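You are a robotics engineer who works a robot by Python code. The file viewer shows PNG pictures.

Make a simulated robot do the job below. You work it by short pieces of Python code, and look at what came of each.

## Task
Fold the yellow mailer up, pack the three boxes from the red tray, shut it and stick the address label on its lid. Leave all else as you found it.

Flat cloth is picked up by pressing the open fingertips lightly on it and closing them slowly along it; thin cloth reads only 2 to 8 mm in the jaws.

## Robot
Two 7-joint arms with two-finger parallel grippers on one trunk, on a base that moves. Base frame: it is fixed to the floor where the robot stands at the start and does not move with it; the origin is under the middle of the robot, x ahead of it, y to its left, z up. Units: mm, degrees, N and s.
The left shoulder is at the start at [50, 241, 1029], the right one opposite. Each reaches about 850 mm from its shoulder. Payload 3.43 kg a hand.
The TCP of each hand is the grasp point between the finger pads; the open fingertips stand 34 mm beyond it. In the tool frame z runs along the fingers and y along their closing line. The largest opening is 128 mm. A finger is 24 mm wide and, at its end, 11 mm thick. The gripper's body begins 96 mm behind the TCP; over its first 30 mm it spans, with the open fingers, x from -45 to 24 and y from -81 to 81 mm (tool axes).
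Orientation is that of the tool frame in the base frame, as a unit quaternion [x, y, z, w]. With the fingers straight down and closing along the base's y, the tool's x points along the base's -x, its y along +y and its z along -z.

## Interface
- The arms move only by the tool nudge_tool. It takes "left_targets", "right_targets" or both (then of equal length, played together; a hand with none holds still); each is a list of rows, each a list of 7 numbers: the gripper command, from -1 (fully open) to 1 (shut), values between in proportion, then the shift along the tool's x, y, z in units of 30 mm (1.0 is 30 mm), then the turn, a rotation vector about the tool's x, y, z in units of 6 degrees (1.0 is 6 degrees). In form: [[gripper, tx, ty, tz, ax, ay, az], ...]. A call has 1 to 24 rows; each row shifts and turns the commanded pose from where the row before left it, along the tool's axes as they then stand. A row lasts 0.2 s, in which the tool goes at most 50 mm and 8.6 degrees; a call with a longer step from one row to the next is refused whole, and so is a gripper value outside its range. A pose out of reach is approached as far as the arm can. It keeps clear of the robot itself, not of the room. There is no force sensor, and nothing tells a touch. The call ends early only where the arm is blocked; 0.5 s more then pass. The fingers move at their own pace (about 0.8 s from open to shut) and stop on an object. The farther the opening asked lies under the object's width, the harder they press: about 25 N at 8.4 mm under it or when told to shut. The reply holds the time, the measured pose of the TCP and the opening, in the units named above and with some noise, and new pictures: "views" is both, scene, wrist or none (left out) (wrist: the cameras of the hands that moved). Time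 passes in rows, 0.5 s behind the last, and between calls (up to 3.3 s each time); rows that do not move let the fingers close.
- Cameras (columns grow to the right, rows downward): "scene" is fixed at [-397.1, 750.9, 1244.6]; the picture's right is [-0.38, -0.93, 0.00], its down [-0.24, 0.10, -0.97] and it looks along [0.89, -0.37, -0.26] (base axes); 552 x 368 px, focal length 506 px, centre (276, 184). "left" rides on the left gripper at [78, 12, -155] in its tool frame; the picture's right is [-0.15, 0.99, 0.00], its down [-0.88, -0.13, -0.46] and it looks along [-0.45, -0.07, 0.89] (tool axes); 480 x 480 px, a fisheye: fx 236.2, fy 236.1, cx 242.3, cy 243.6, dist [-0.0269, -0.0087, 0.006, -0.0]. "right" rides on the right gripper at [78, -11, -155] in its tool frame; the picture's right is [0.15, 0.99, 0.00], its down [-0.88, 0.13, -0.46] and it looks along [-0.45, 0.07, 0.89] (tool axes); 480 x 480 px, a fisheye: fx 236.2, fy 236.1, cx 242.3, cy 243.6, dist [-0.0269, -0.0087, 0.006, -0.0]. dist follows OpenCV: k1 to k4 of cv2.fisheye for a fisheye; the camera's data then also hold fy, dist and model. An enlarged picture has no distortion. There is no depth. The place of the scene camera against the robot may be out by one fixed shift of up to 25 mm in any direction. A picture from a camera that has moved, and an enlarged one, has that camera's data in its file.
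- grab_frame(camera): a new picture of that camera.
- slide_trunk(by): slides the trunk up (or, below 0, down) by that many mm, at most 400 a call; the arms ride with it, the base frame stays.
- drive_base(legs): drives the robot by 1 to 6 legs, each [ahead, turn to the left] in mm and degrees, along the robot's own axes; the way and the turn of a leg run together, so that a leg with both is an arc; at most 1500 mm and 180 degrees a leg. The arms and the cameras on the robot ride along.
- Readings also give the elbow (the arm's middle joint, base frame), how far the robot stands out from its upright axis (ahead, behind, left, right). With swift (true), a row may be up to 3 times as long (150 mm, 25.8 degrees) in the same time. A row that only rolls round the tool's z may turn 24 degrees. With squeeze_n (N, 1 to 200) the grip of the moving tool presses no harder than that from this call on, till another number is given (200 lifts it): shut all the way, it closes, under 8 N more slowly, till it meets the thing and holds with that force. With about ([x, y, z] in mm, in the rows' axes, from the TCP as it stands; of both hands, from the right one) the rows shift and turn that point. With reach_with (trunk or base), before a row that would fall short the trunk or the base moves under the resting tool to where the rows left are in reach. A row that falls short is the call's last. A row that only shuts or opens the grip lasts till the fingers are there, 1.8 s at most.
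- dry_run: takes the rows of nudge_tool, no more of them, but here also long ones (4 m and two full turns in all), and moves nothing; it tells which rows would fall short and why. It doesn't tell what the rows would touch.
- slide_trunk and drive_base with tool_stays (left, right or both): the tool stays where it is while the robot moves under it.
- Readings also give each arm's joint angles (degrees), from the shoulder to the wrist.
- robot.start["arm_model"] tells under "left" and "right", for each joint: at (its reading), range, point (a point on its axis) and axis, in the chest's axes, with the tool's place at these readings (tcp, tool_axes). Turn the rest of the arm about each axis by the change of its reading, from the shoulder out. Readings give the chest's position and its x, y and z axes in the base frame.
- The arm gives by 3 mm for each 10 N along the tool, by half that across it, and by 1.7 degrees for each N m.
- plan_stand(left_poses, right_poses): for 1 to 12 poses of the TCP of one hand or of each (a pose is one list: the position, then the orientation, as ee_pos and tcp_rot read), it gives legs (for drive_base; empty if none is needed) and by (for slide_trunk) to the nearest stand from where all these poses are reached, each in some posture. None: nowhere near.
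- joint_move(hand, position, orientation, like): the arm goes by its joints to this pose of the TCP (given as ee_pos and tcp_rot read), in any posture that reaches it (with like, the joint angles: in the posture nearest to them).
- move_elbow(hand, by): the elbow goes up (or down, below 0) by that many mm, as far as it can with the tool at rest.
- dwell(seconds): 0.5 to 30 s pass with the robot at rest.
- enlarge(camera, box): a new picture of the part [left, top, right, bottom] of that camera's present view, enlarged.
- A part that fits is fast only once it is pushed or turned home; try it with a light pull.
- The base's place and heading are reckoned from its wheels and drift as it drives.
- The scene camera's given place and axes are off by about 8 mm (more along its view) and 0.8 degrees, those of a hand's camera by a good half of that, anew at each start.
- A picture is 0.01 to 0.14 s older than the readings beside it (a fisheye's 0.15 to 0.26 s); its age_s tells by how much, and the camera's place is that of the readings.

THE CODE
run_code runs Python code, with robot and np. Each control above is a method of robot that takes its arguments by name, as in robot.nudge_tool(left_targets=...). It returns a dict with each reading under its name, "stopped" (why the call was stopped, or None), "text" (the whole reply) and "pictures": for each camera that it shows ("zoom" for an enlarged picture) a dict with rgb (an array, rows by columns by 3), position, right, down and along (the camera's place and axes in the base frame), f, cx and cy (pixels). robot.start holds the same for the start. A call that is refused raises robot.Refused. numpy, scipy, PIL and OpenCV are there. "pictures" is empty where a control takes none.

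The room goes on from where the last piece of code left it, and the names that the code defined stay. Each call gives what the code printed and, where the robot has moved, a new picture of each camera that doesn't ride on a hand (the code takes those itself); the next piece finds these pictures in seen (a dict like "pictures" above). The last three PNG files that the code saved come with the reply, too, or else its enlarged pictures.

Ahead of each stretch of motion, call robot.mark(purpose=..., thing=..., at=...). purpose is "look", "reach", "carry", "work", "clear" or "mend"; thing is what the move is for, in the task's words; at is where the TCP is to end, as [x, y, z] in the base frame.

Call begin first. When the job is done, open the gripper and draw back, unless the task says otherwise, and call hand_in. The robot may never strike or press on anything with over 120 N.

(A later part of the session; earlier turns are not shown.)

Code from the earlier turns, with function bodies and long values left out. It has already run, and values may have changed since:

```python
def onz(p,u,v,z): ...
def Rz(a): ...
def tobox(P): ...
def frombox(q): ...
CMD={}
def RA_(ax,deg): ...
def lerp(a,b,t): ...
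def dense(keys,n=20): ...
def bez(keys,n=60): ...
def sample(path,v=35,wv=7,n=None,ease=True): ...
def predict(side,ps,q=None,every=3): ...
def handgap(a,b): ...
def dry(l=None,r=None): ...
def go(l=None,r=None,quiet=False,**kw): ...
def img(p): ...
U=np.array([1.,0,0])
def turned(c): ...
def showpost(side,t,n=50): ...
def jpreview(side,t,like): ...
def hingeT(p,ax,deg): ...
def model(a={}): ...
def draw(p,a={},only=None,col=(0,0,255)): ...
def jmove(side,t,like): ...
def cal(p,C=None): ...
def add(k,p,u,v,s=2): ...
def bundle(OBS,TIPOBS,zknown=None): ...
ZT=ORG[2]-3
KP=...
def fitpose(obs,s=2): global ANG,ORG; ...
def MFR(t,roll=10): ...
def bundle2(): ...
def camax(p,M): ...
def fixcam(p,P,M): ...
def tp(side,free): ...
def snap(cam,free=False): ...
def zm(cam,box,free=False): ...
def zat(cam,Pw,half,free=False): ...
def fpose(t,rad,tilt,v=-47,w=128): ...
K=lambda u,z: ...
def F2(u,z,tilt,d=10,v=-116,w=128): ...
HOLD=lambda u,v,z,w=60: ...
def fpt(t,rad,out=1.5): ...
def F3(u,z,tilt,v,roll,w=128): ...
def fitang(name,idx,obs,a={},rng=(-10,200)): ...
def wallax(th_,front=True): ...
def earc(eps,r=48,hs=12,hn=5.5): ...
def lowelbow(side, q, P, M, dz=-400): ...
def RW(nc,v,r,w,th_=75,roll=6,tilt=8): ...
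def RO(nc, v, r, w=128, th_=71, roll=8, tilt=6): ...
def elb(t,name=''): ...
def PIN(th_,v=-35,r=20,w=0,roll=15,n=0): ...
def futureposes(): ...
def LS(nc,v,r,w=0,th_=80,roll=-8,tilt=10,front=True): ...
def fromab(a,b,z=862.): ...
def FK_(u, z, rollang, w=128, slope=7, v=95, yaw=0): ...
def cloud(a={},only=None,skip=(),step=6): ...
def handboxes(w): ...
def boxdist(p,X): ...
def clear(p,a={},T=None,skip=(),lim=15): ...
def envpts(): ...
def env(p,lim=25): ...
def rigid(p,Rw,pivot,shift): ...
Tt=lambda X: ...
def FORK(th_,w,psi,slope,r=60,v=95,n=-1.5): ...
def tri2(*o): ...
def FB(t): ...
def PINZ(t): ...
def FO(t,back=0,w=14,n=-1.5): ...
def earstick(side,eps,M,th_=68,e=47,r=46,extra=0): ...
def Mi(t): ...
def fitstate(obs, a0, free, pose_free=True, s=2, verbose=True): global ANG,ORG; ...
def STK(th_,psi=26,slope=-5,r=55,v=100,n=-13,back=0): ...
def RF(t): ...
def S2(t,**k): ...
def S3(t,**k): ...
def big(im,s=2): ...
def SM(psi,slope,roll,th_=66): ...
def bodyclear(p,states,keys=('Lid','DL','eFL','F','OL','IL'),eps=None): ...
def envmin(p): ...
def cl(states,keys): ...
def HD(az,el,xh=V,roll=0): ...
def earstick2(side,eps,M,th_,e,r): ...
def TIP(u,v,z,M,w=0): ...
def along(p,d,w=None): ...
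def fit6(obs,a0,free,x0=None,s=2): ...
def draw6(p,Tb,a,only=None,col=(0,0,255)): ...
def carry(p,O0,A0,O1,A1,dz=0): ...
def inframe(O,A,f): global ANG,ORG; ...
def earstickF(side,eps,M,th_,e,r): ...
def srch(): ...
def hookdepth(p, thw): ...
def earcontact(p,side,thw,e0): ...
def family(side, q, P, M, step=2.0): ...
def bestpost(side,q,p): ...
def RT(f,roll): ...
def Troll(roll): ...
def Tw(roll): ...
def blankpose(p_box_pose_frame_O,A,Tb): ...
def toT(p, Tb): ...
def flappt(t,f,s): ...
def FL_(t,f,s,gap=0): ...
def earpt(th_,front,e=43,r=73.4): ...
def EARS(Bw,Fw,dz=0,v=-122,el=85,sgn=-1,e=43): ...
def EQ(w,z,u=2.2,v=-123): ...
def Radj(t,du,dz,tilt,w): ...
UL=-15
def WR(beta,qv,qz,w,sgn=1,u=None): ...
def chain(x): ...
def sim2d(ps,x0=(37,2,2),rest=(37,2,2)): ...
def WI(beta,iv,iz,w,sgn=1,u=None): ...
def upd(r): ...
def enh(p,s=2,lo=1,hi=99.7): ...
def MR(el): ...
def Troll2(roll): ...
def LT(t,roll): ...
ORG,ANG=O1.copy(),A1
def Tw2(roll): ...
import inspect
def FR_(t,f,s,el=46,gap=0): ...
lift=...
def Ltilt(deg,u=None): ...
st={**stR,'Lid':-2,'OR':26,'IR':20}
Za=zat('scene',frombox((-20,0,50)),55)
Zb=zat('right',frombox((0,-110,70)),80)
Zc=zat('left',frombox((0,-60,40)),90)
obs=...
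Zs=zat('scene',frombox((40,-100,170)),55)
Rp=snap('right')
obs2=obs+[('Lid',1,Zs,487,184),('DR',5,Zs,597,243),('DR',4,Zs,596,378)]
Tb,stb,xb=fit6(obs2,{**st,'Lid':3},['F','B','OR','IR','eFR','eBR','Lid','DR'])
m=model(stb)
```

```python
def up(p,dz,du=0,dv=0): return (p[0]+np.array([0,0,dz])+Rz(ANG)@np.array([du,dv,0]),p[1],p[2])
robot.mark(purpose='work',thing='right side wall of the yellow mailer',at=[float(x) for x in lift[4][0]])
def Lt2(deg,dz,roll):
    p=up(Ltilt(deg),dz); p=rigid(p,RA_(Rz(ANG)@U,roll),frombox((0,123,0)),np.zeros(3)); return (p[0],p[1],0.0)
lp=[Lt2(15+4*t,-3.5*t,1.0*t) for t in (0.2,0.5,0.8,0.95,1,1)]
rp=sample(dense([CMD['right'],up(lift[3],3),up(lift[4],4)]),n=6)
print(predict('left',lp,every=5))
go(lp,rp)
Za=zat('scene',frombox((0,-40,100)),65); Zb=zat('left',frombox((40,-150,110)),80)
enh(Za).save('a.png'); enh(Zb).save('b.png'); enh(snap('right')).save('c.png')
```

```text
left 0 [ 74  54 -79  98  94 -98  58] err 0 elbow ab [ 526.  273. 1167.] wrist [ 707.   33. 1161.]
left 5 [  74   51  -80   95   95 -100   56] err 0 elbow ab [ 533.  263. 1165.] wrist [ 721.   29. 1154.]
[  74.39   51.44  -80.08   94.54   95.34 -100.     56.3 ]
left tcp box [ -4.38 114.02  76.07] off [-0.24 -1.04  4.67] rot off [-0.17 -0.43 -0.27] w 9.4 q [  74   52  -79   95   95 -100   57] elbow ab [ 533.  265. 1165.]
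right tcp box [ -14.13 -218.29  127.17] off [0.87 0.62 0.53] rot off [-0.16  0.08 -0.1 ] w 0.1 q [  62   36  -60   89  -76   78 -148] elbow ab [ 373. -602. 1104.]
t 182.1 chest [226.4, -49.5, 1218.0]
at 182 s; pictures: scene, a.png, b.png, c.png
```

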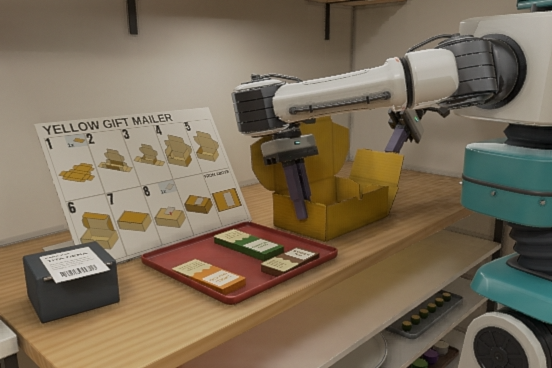

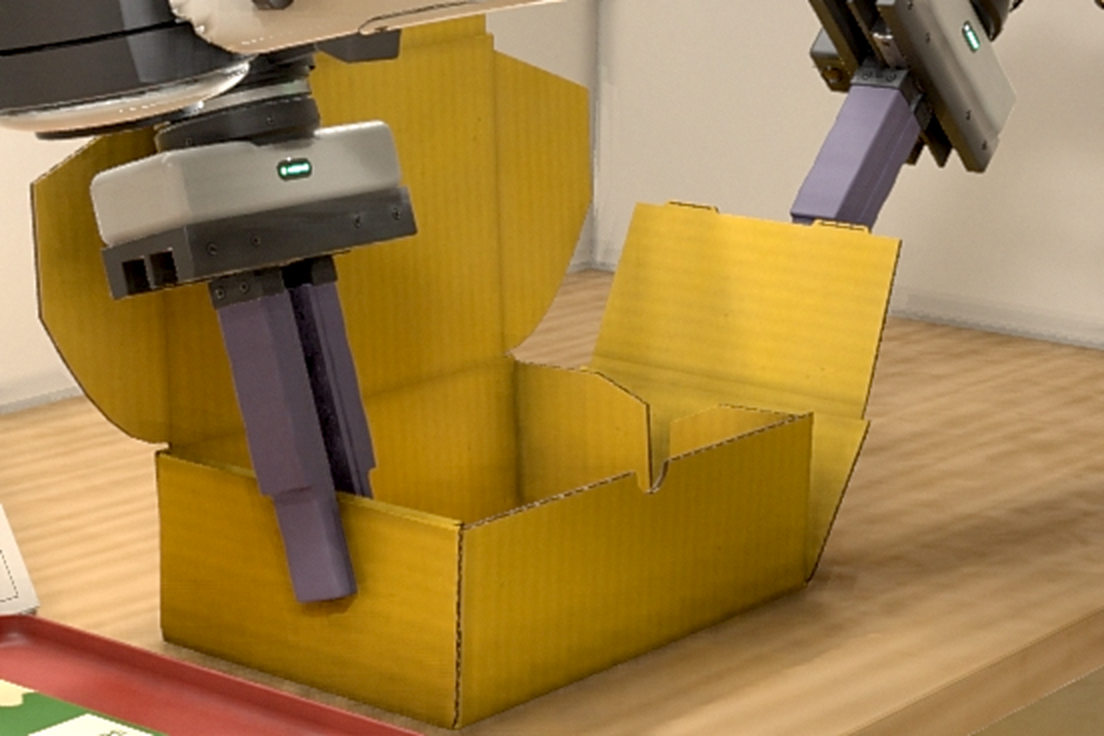

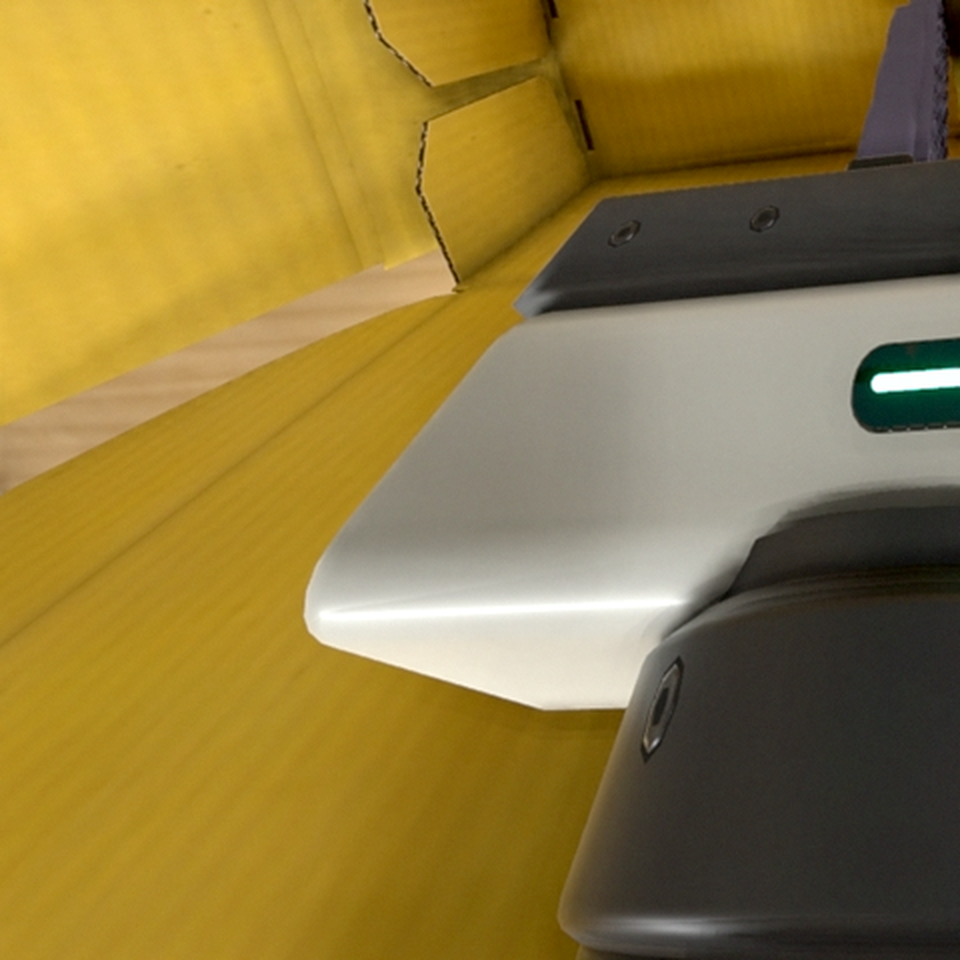

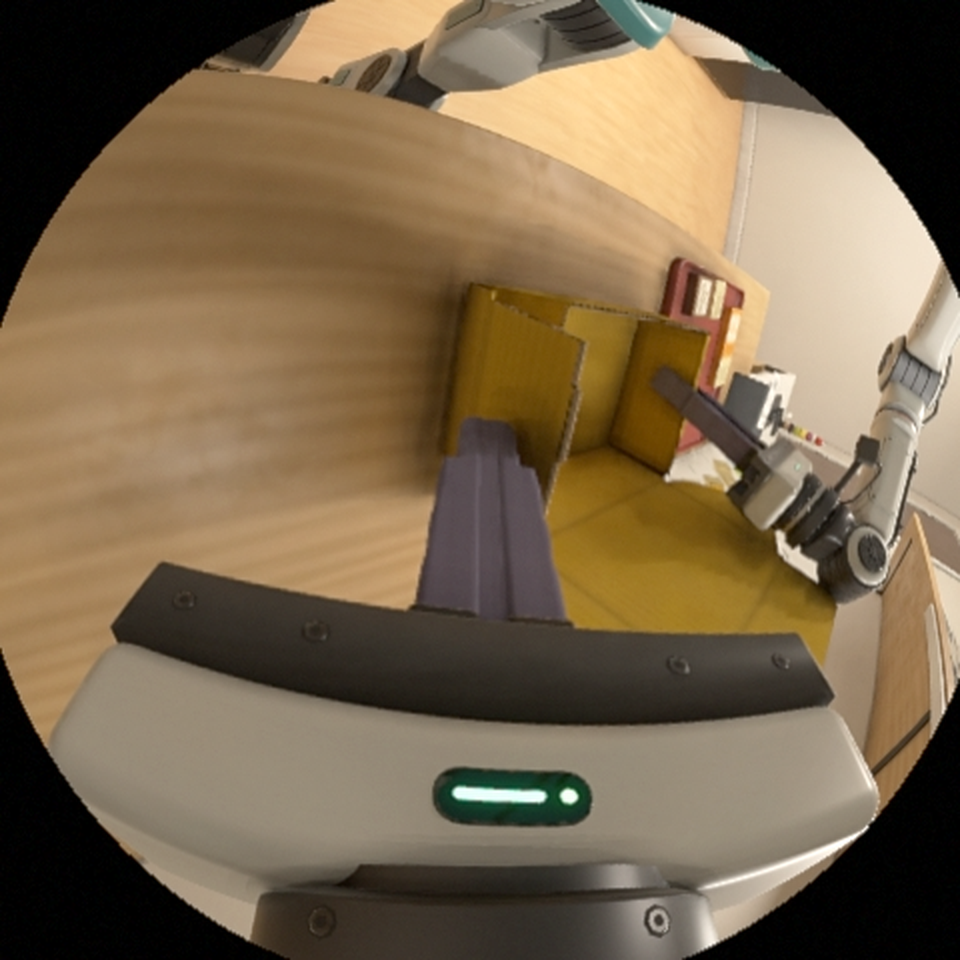

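```python
obs=[('F',2,Za,460,526),('F',3,Za,457,725),('F',1,Za,811,415),('F',0,Za,806,586),('base',2,Za,165,636),('B',1,Za,511,356),('OR',1,Za,868,421),('IR',1,Za,900,239),('IR',2,Za,637,204),('eBR',2,Za,649,405),('eFR',2,Za,671,421),('Lid',1,Za,493,33),('DR',5,Za,588,88),('DR',4,Za,589,203),('DL',5,Za,33,183),('DL',4,Za,39,316),
('eFR',2,Zb,431,85),('eBR',2,Zb,428,122),('B',1,Zb,458,290),('OR',2,Zb,386,268)]
Tb,stb,xb=fit6(obs,{**stb,'OR':49,'IR':26},['F','B','OR','IR','eFR','eBR','Lid','DR','DL'])
m=model(stb); print(np.round(tobox(np.r_[xb[:2],ZT+xb[2]]),1))
print('DR',np.round(m['DR'],1).tolist()); print('IR',np.round(m['IR'],1).tolist())
big(draw6(Zb,Tb,stb),2).save('b.png')
```

```text
x [624.7 201.8   0.6  24.4   0.3   0.2] ab [651. -84.   0.] {'F': 89.0, 'B': 84.7, 'Lid': 2.2, 'eFL': 90, 'eBL': 90, 'OL': 90, 'IL': 180, 'eFR': 87.8, 'eBR': 87.7, 'DL': 2.3, 'OR': 56.6, 'IR': 11.9, 'DR': 0.5} 
 res [ 0.8  0.2 -0.2  0.2  0.4 -1.3 -2.   0.3 -0.8  0.   0.8  0.5  0.6  0.2  0.3 -0.7  0.5 -1.2 -1.4 -0.5  1.  -0.1  0.2  1.7 -0.2 -0.2  0.3 -2.  -0.4 -0.3  0.4
  0.5  0.5  0.8 -0.3  0.5 -1.6 -0.7  2.6 -0.4]
[ 3.  -2.5  0.6]
DR [[83.8, -110.0, 81.7], [83.9, -125.0, 84.7], [84.2, -139.0, 92.7], [85.2, -160.0, 114.6], [86.7, -179.0, 145.6], [89.6, -179.0, 198.5], [91.4, -110.0, 221.5]]
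IR [[-74.0, -167.9, 73.2], [-70.7, -195.8, 144.0], [70.7, -195.8, 144.0], [74.0, -167.9, 73.2]]
at 182 s; pictures: b.png
```

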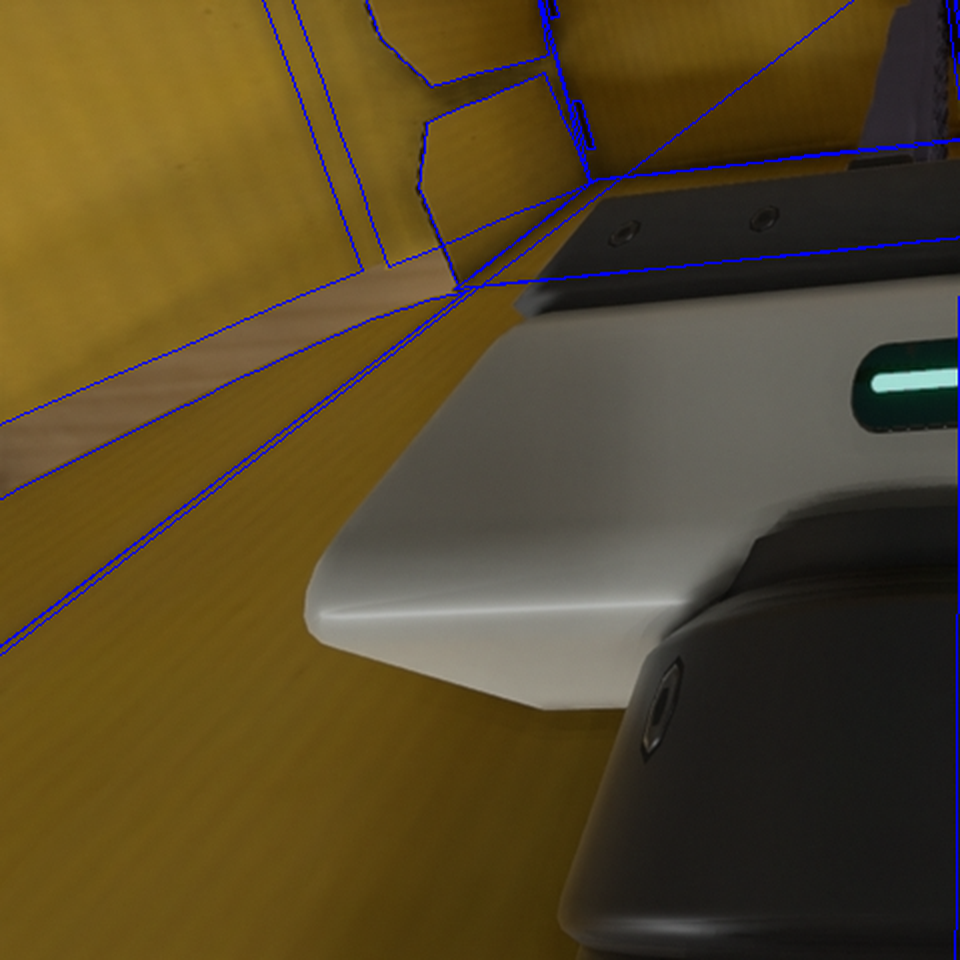

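```python
ORG=np.array([624.7,201.8]) if len(ORG)==2 else np.r_[624.7,201.8,ORG[2]]; ANG=24.4
wr=[WR(*k,-1) for k in [(44,149,85,50),(44,143,76,50),(43,136,69,50),(37,127,66,46),(31,124.3,64,45),(25,123.5,62,45)]]
a_=sample(dense([CMD['right'],FR_(62,27,35,46),FR_(76,27,31,46)]),n=5)
b_=[lerp(a_[-1],wr[0],t) for t in (0.33,0.67,1.0)]
c_=sample(dense(wr),n=9)
rp=a_+b_+c_
robot.mark(purpose='work',thing='right side wall of the yellow mailer',at=[float(x) for x in rp[-1][0]])
print(min(handgap(CMD['left'],p) for p in rp))
go(None,rp)
Za=zat('scene',frombox((0,-40,90)),60); Zb=zat('left',frombox((0,-100,60)),70)
enh(Za).save('a.png'); enh(Zb).save('b.png'); enh(snap('right')).save('c.png')
```

```text
117.29342275112994
left tcp box [ -9.23 116.41  76.07] off [-0.23 -1.04  4.67] rot off [-0.17 -0.44 -0.27] w 9.4 q [  74   52  -79   95   95 -100   56] elbow ab [ 534.  264. 1164.]
right tcp box [ -14.42 -116.99  104.07] off [0.58 0.48 1.74] rot off [ 0.05 -0.02  0.19] w 45.4 q [  72   18  -73   89  -93   80 -126] elbow ab [ 442. -528. 1127.]
t 185.8 chest [226.3, -49.5, 1218.0]
at 186 s; pictures: scene, a.png, b.png, c.png
```

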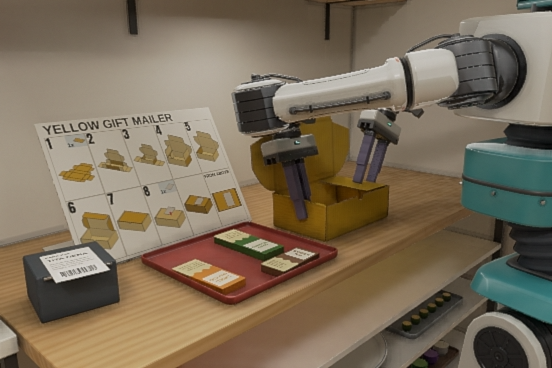

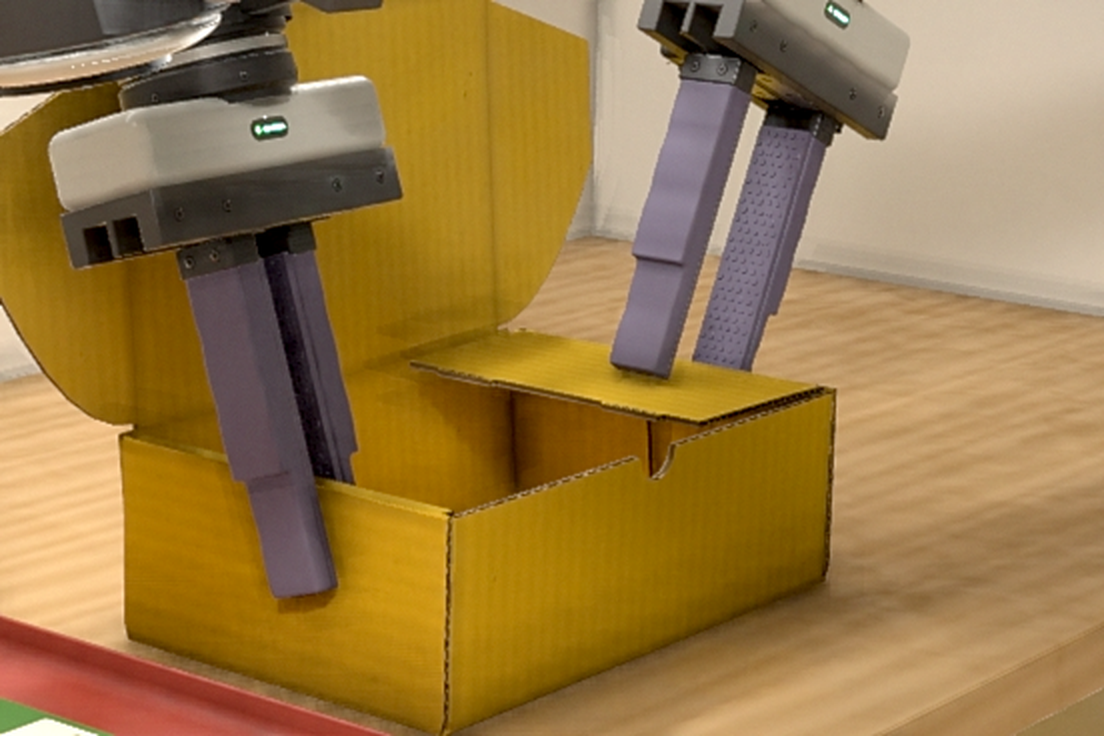

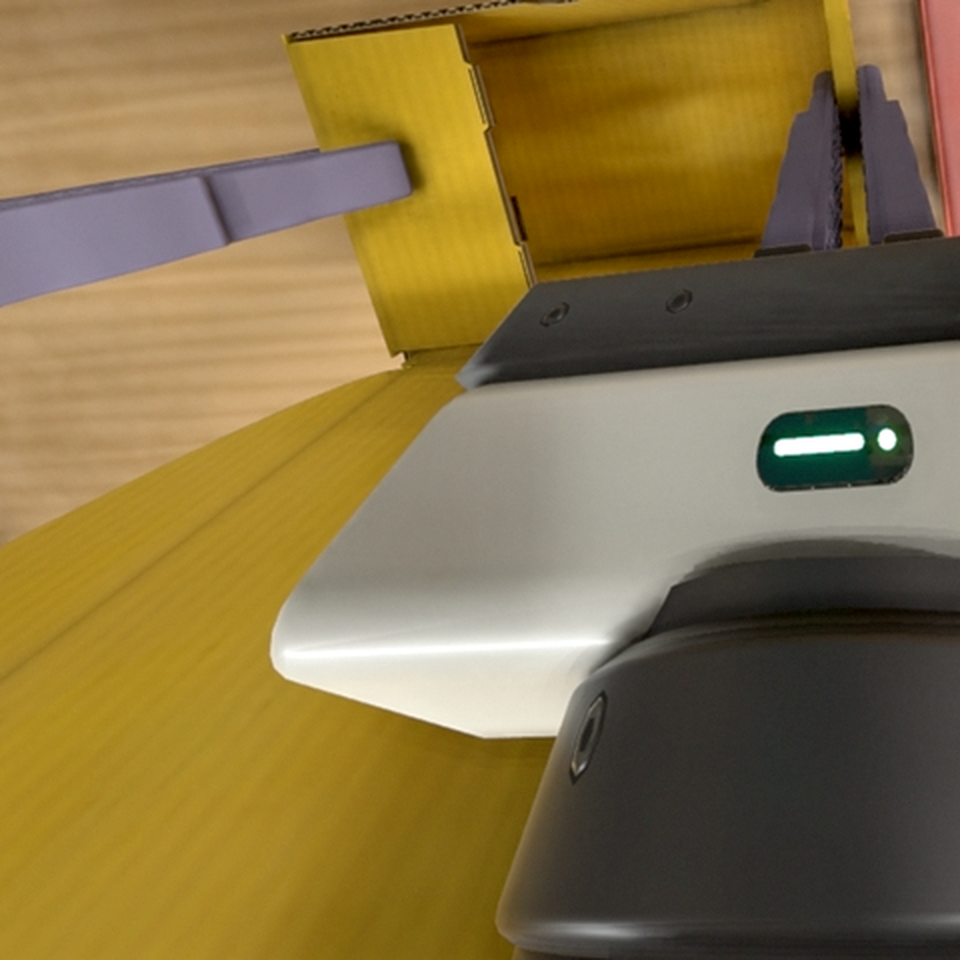

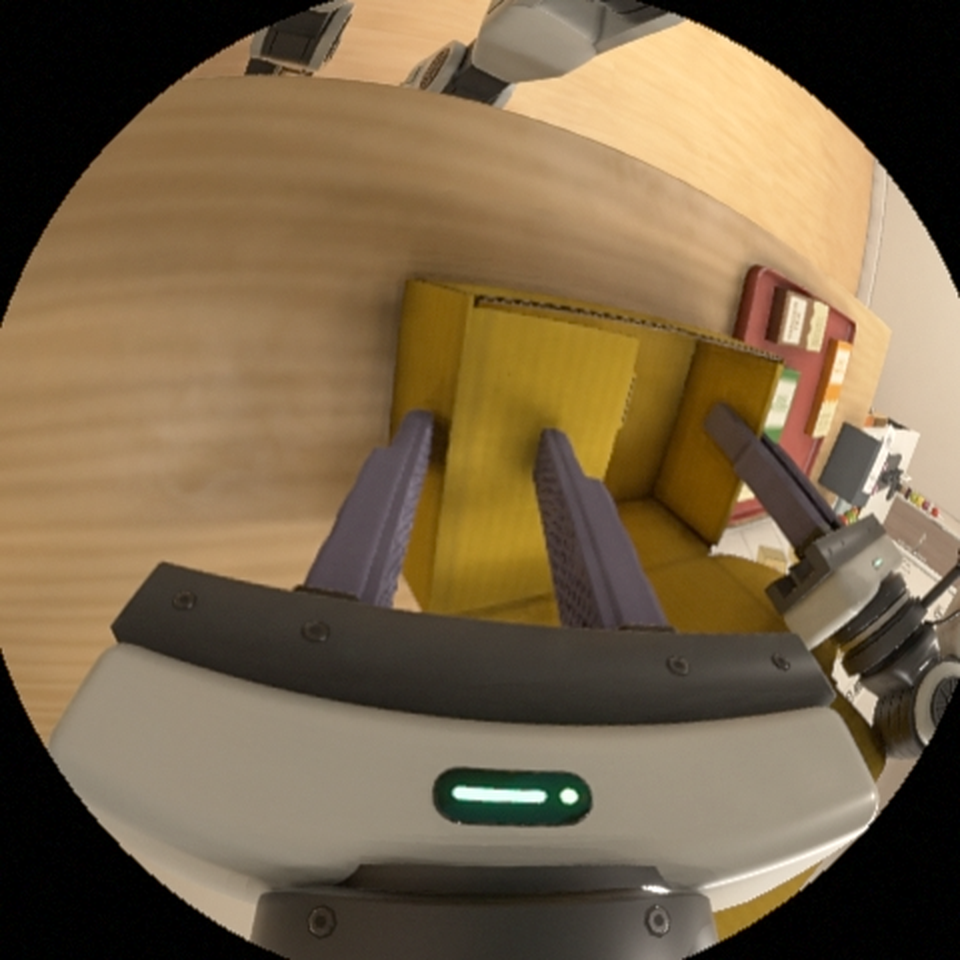

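```python
wi=[WI(*k,-1) for k in [(19,84,72,42.5),(13,87,63,38.5),(7,91,54,34),(2,94,43,30.5),(0,94.5,32,30),(-3,95.5,21,33),(-5,94.5,12,37)]]
rp=sample(dense([CMD['right']]+wi),n=13)
robot.mark(purpose='work',thing='right side wall of the yellow mailer',at=[float(x) for x in rp[-1][0]])
print([round(handgap(CMD['left'],p)) for p in rp])
print(predict('right',rp,every=6))
for p in rp: print(np.round(tobox(p[0]+p[1][:,2]*34),1),round(p[2],1))
```

```text
[114, 108, 101, 95, 90, 84, 78, 73, 68, 62, 56, 51, 48]
right 0 [  72   18  -74   89  -94   80 -125] err 0 elbow ab [ 444. -525. 1131.] wrist [ 633. -296. 1176.]
right 6 [  78    9  -81   83  -99   89 -119] err 0 elbow ab [ 469. -480. 1154.] wrist [ 634. -230. 1179.]
right 12 [  78   -1  -89   75 -104   93 -116] err 0 elbow ab [ 480. -431. 1154.] wrist [ 635. -174. 1142.]
[  78.04   -0.56  -88.65   74.89 -104.1    92.81 -116.26]
[ -15.  -103.3   70. ] 44.4
[ -15.  -103.7   67.2] 43.3
[ -15.  -104.3   64.4] 42.1
[ -15.  -105.    61.6] 40.4
[ -15.  -105.7   58.9] 38.7
[ -15.  -106.6   56. ] 36.7
[ -15.  -107.5   53.1] 34.8
[ -15.  -108.3   49.1] 32.9
[ -15.  -109.    44.2] 31.1
[ -15.  -109.4   34.1] 30.1
[ -15.  -111.3   24.7] 32.2
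[ -15.  -112.5   17.3] 35.2
[ -15.  -112.9   13.6] 37.0
at 186 s; pictures: none, as the robot has not moved
```

```python
go(None,rp)
Za=zat('scene',frombox((0,-40,90)),60); Zb=zat('left',frombox((0,-100,30)),50)
enh(Za).save('a.png'); enh(Zb).save('b.png'); enh(snap('right')).save('c.png')
```

```text
left tcp box [ -9.23 116.41  76.07] off [-0.23 -1.04  4.67] rot off [-0.17 -0.44 -0.27] w 9.4 q [  74   52  -79   95   95 -100   56] elbow ab [ 533.  264. 1164.]
right tcp box [ -15.12 -107.89   48.97] off [-0.12  2.08  1.48] rot off [ 0.05 -0.09  0.23] w 37.8 q [  78   -1  -89   75 -104   93 -116] elbow ab [ 482. -431. 1157.]
t 188.8 chest [226.3, -49.2, 1217.9]
at 189 s; pictures: scene, a.png, b.png, c.png
```

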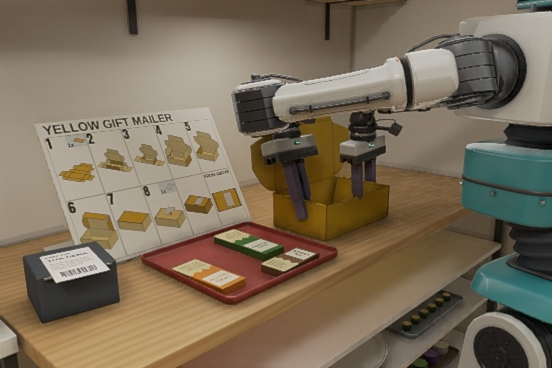

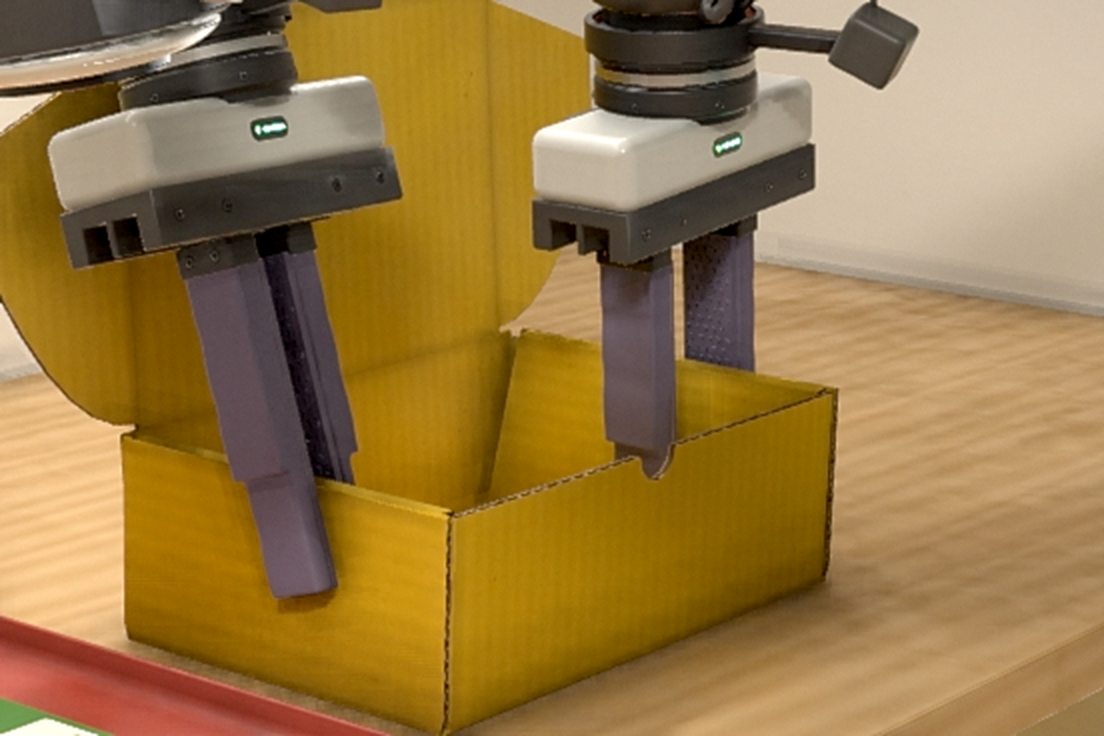

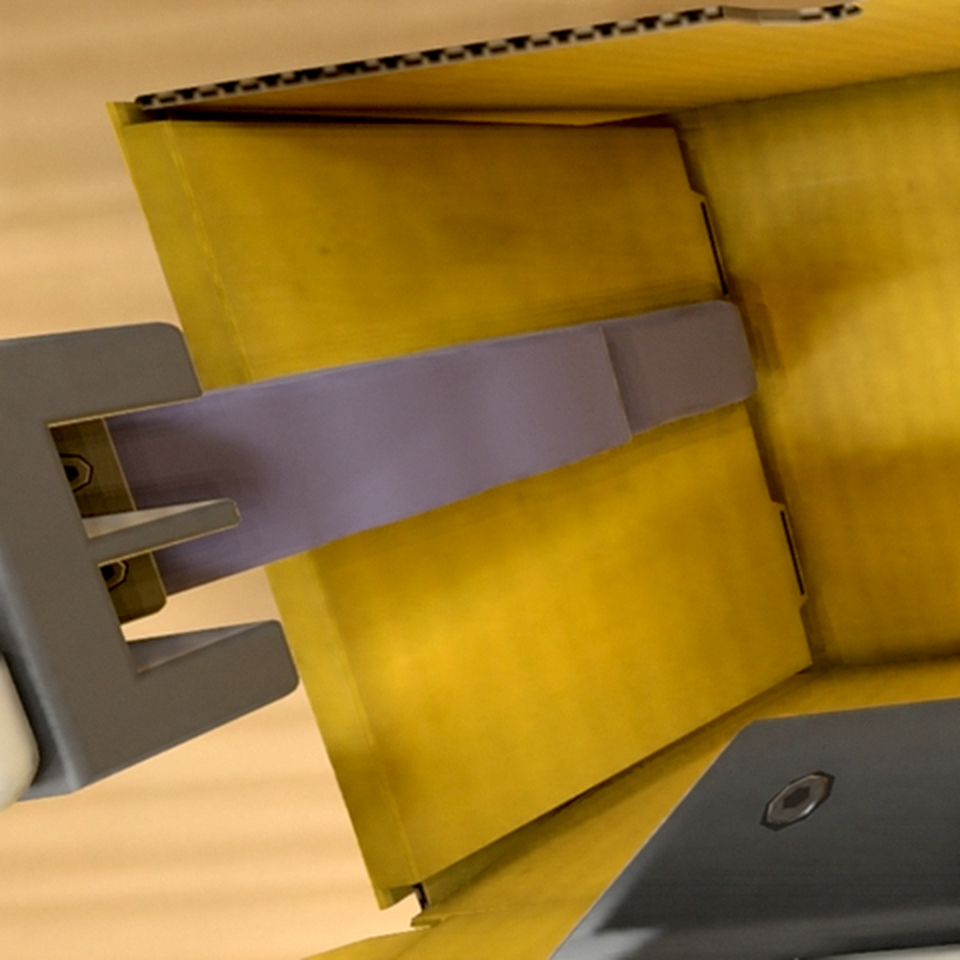

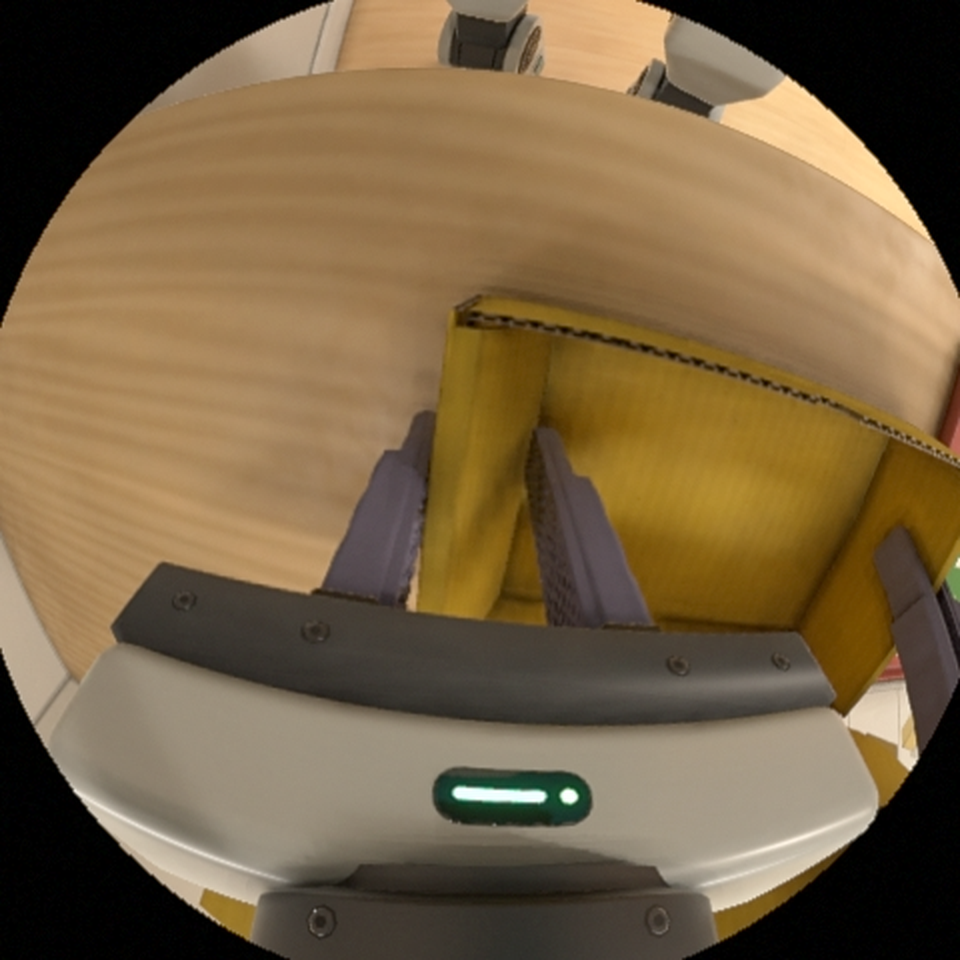

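```python
def RC_(beta,v,z,w,u=None): return TIP(UL if u is None else u,-v,z,HD(-90,90-beta,-U),w)
MVn=HD(90,90,-U)
l0=CMD['left']; lo=up((l0[0],l0[1],40.),4)
lup=TIP(-22,117,112,MVn,40)
lp=[up((l0[0],l0[1],14.),2),up((l0[0],l0[1],28.),4),lo]+sample(bez([lo,TIP(-22,117,60,HD(90,90,-U),40),lup]),n=7)
rc=[RC_(-5,114.5,13.2,29),RC_(-5,116,12.8,21),RC_(-5,117.5,12.5,13),RC_(-4.5,118.5,12.5,5),RC_(-4,118.5,12.5,0),RC_(-3,118.3,12.5,0),RC_(-1.5,118,12.5,0),RC_(0,117.8,12.5,0),RC_(0,117.8,12.5,0),RC_(0,117.8,12.5,0)]
rp=[CMD['right']]*5+rc
lp=lp+[lp[-1]]*(len(rp)-len(lp))
print([round(handgap(a,b)) for a,b in zip(lp,rp)])
robot.mark(purpose='work',thing='right side wall of the yellow mailer',at=[float(x) for x in rp[-1][0]])
go(lp,rp)
Za=zat('scene',frombox((0,-40,90)),60); Zb=zat('left',frombox((0,-110,30)),42)
enh(Za).save('a.png'); enh(Zb).save('b.png'); enh(snap('right')).save('c.png')
```

```text
[48, 48, 48, 48, 49, 51, 52, 58, 67, 72, 74, 76, 80, 80, 80]
left tcp box [-22.68 117.02 144.97] off [-0.68  0.02 -1.03] rot off [ 0.06 -0.25 -0.03] w 39.6 q [ 80  61 -74 118  89 -99  68] elbow ab [ 503.  300. 1194.]
right tcp box [ -15.06 -116.7    49.37] off [-0.06  1.1   2.87] rot off [-0.05 -0.22  0.09] w 8.7 q [  77    4  -87   79 -103   90 -117] elbow ab [ 480. -454. 1151.]
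t 192.2 chest [226.7, -49.0, 1217.9]
at 192 s; pictures: scene, a.png, b.png, c.png
```

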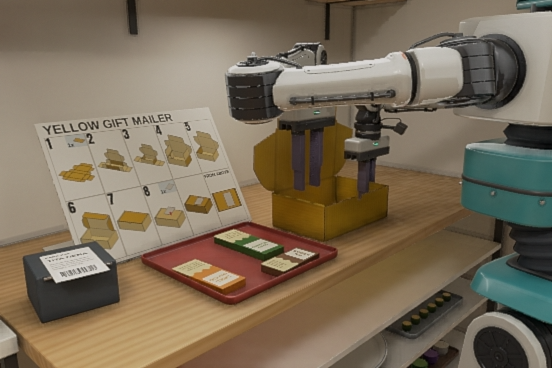

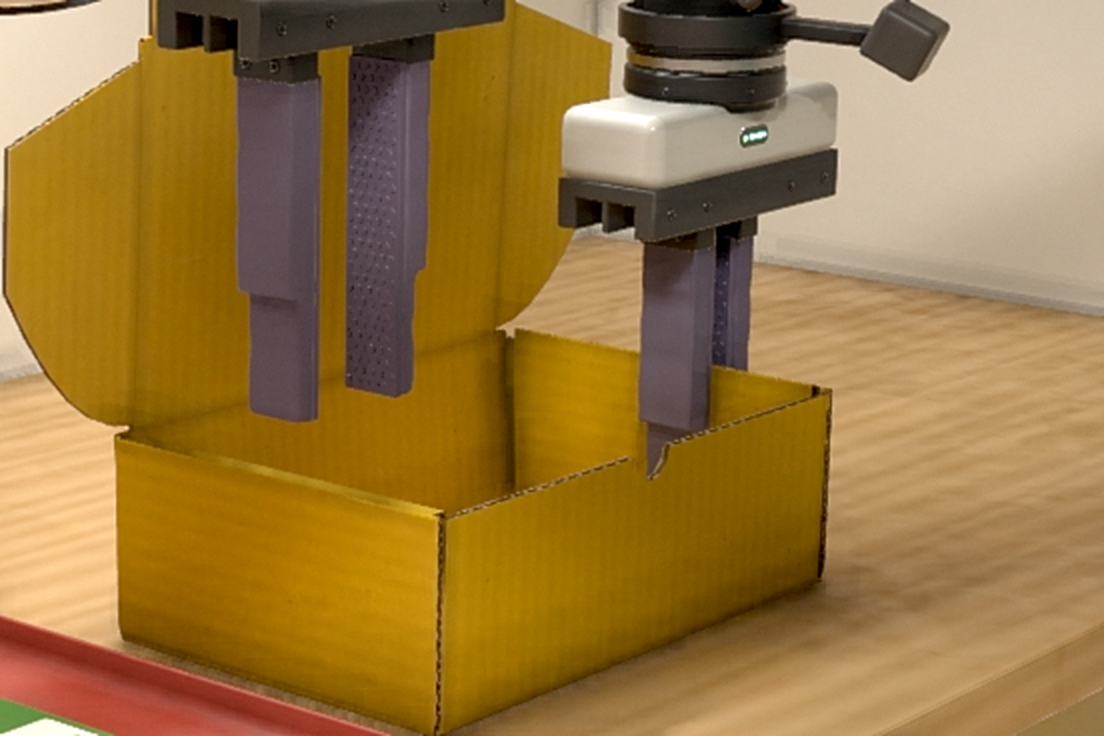

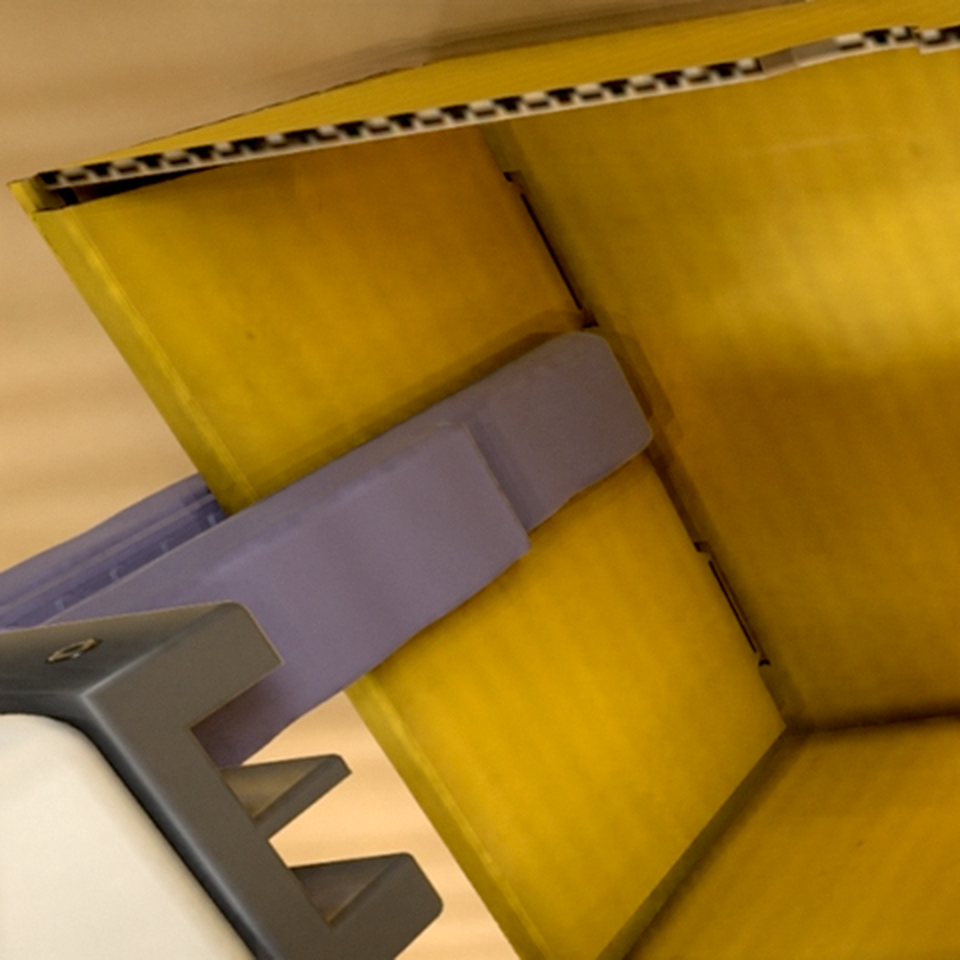

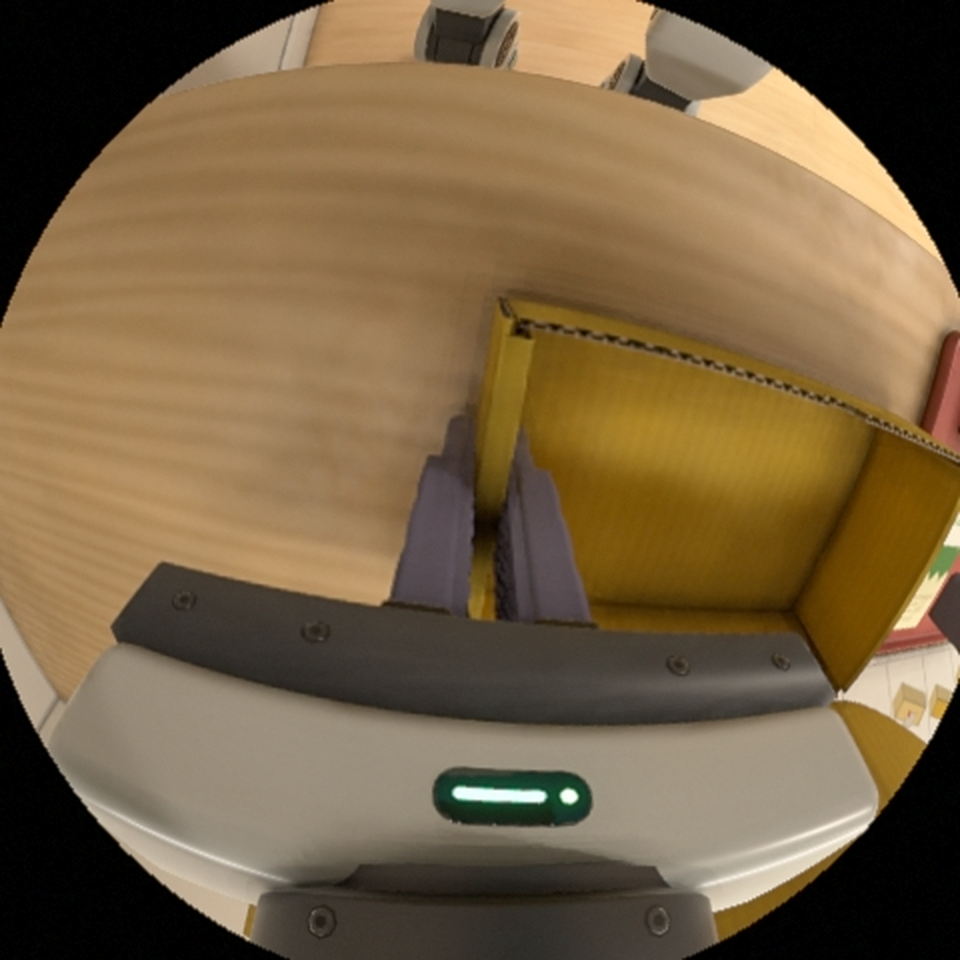

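```python
robot.mark(purpose='work',thing='tabs of the right side wall',at=[float(x) for x in RC_(0,130,92,24,0)[0]])
rp=[RC_(0,117,14,12),RC_(0,116.8,15,20),RC_(0,116.7,15.5,24)]+sample(dense([RC_(0,116.7,15.5,24),RC_(0,117,70,24,-6),RC_(0,119,90,24,-2),RC_(0,125,95,24,0),RC_(0,130,91,24,0)]),n=8)
go(None,rp)
Za=zat('scene',frombox((0,-40,90)),60); Zb=zat('left',frombox((0,-110,30)),42)
enh(Za).save('a.png'); enh(Zb).save('b.png'); enh(zat('right',frombox((0,-110,70)),70)).save('c.png')
```

```text
left tcp box [-22.41 116.9  144.87] off [-0.41 -0.1  -1.13] rot off [ 0.06 -0.25 -0.03] w 39.6 q [ 80  61 -74 118  89 -99  68] elbow ab [ 503.  300. 1194.]
right tcp box [  -0.18 -128.94  125.67] off [-0.18  1.06  0.67] rot off [-0.05 -0.22  0.09] w 23.7 q [  85    5  -82   78  -97   96 -119] elbow ab [ 482. -460. 1191.]
t 194.7 chest [227.1, -49.0, 1217.9]
at 195 s; pictures: scene, a.png, b.png, c.png
```

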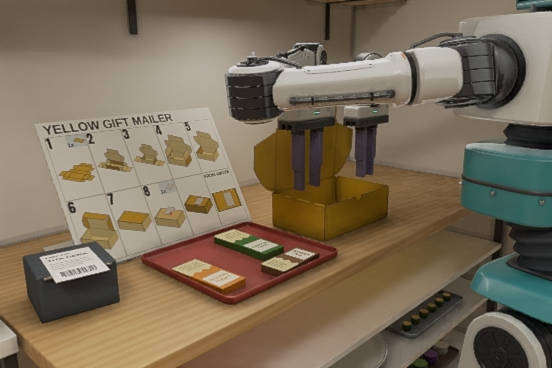

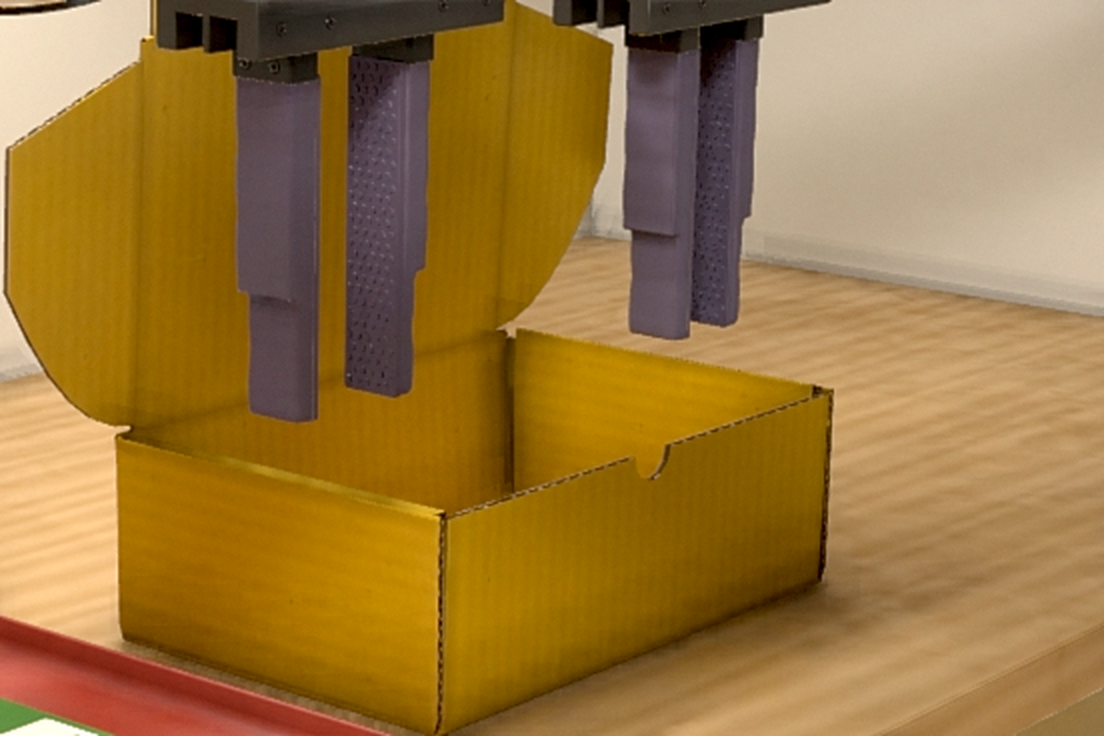

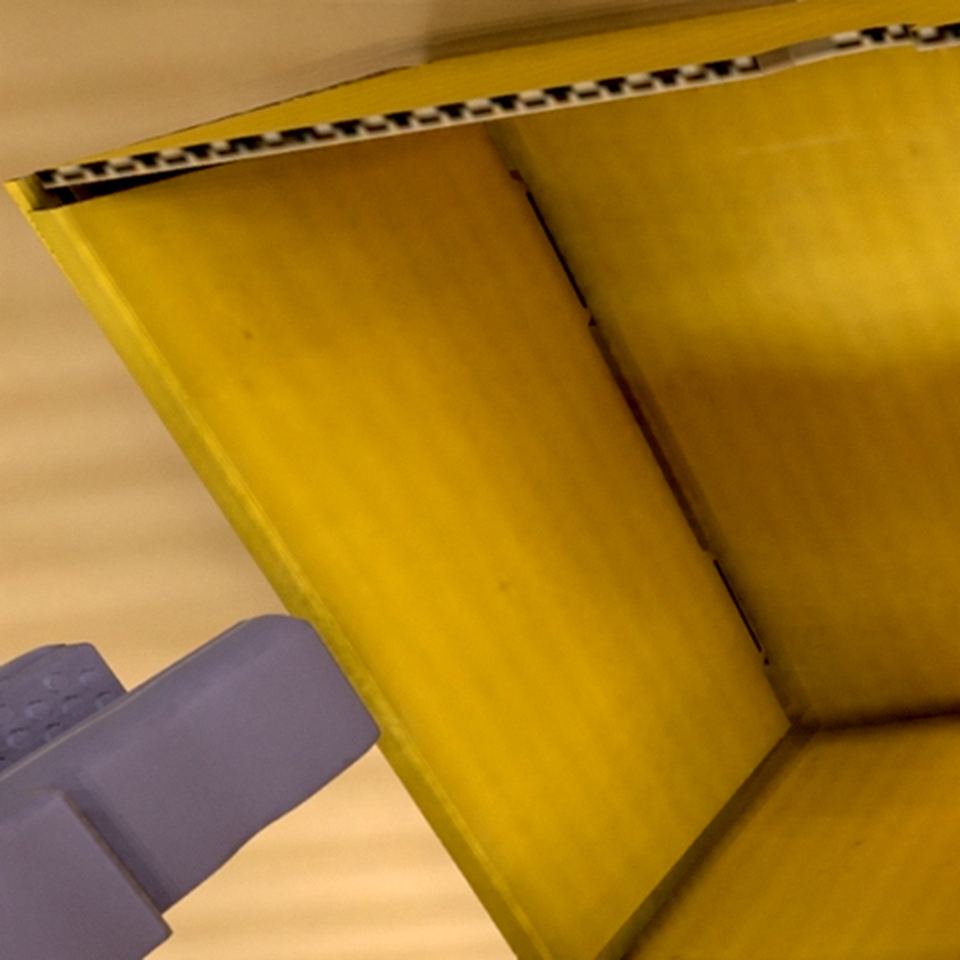

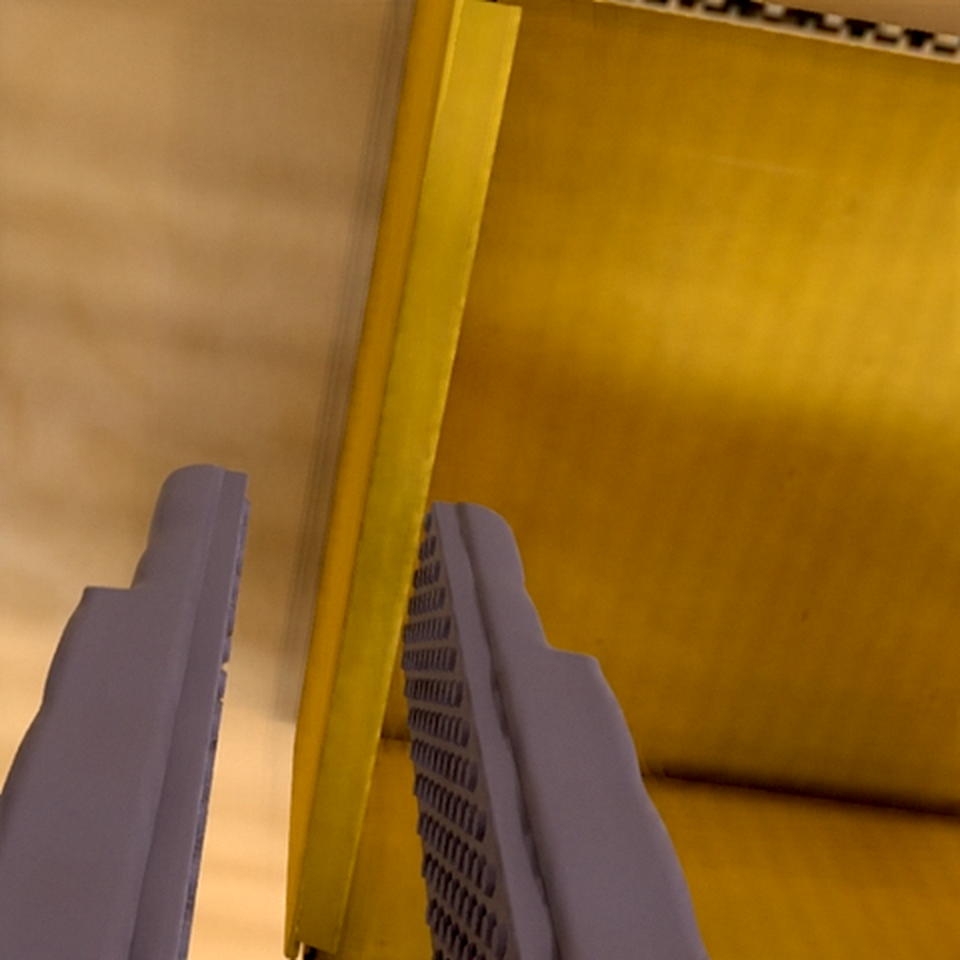

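```python
Zc=zat('right',frombox((0,-110,70)),70)
for px in [(434,490),(372,490),(520,8),(464,4),(338,950),(303,945)]:
    print(px,np.round(tobox(onz(Zc,px[0]/2,px[1]/2,ZT+83)),1))
print(np.round(tobox(onz(Zc,434/2,503/2,ZT+91.7)),1),np.round(tobox(onz(Zc,247/2,474/2,ZT+91.7)),1))
```

```text
(434, 490) [  -7.9 -116.5   83. ]
(372, 490) [  -6.5 -125.3   83. ]
(520, 8) [ -71.1 -117.7   83. ]
(464, 4) [ -70.5 -124.7   83. ]
(338, 950) [  75.3 -117.3   83. ]
(303, 945) [  75.2 -123.3   83. ]
[  -9.  -117.3   91.7] [  -9.2 -143.3   91.7]
at 195 s; pictures: 569_zoom.png
```

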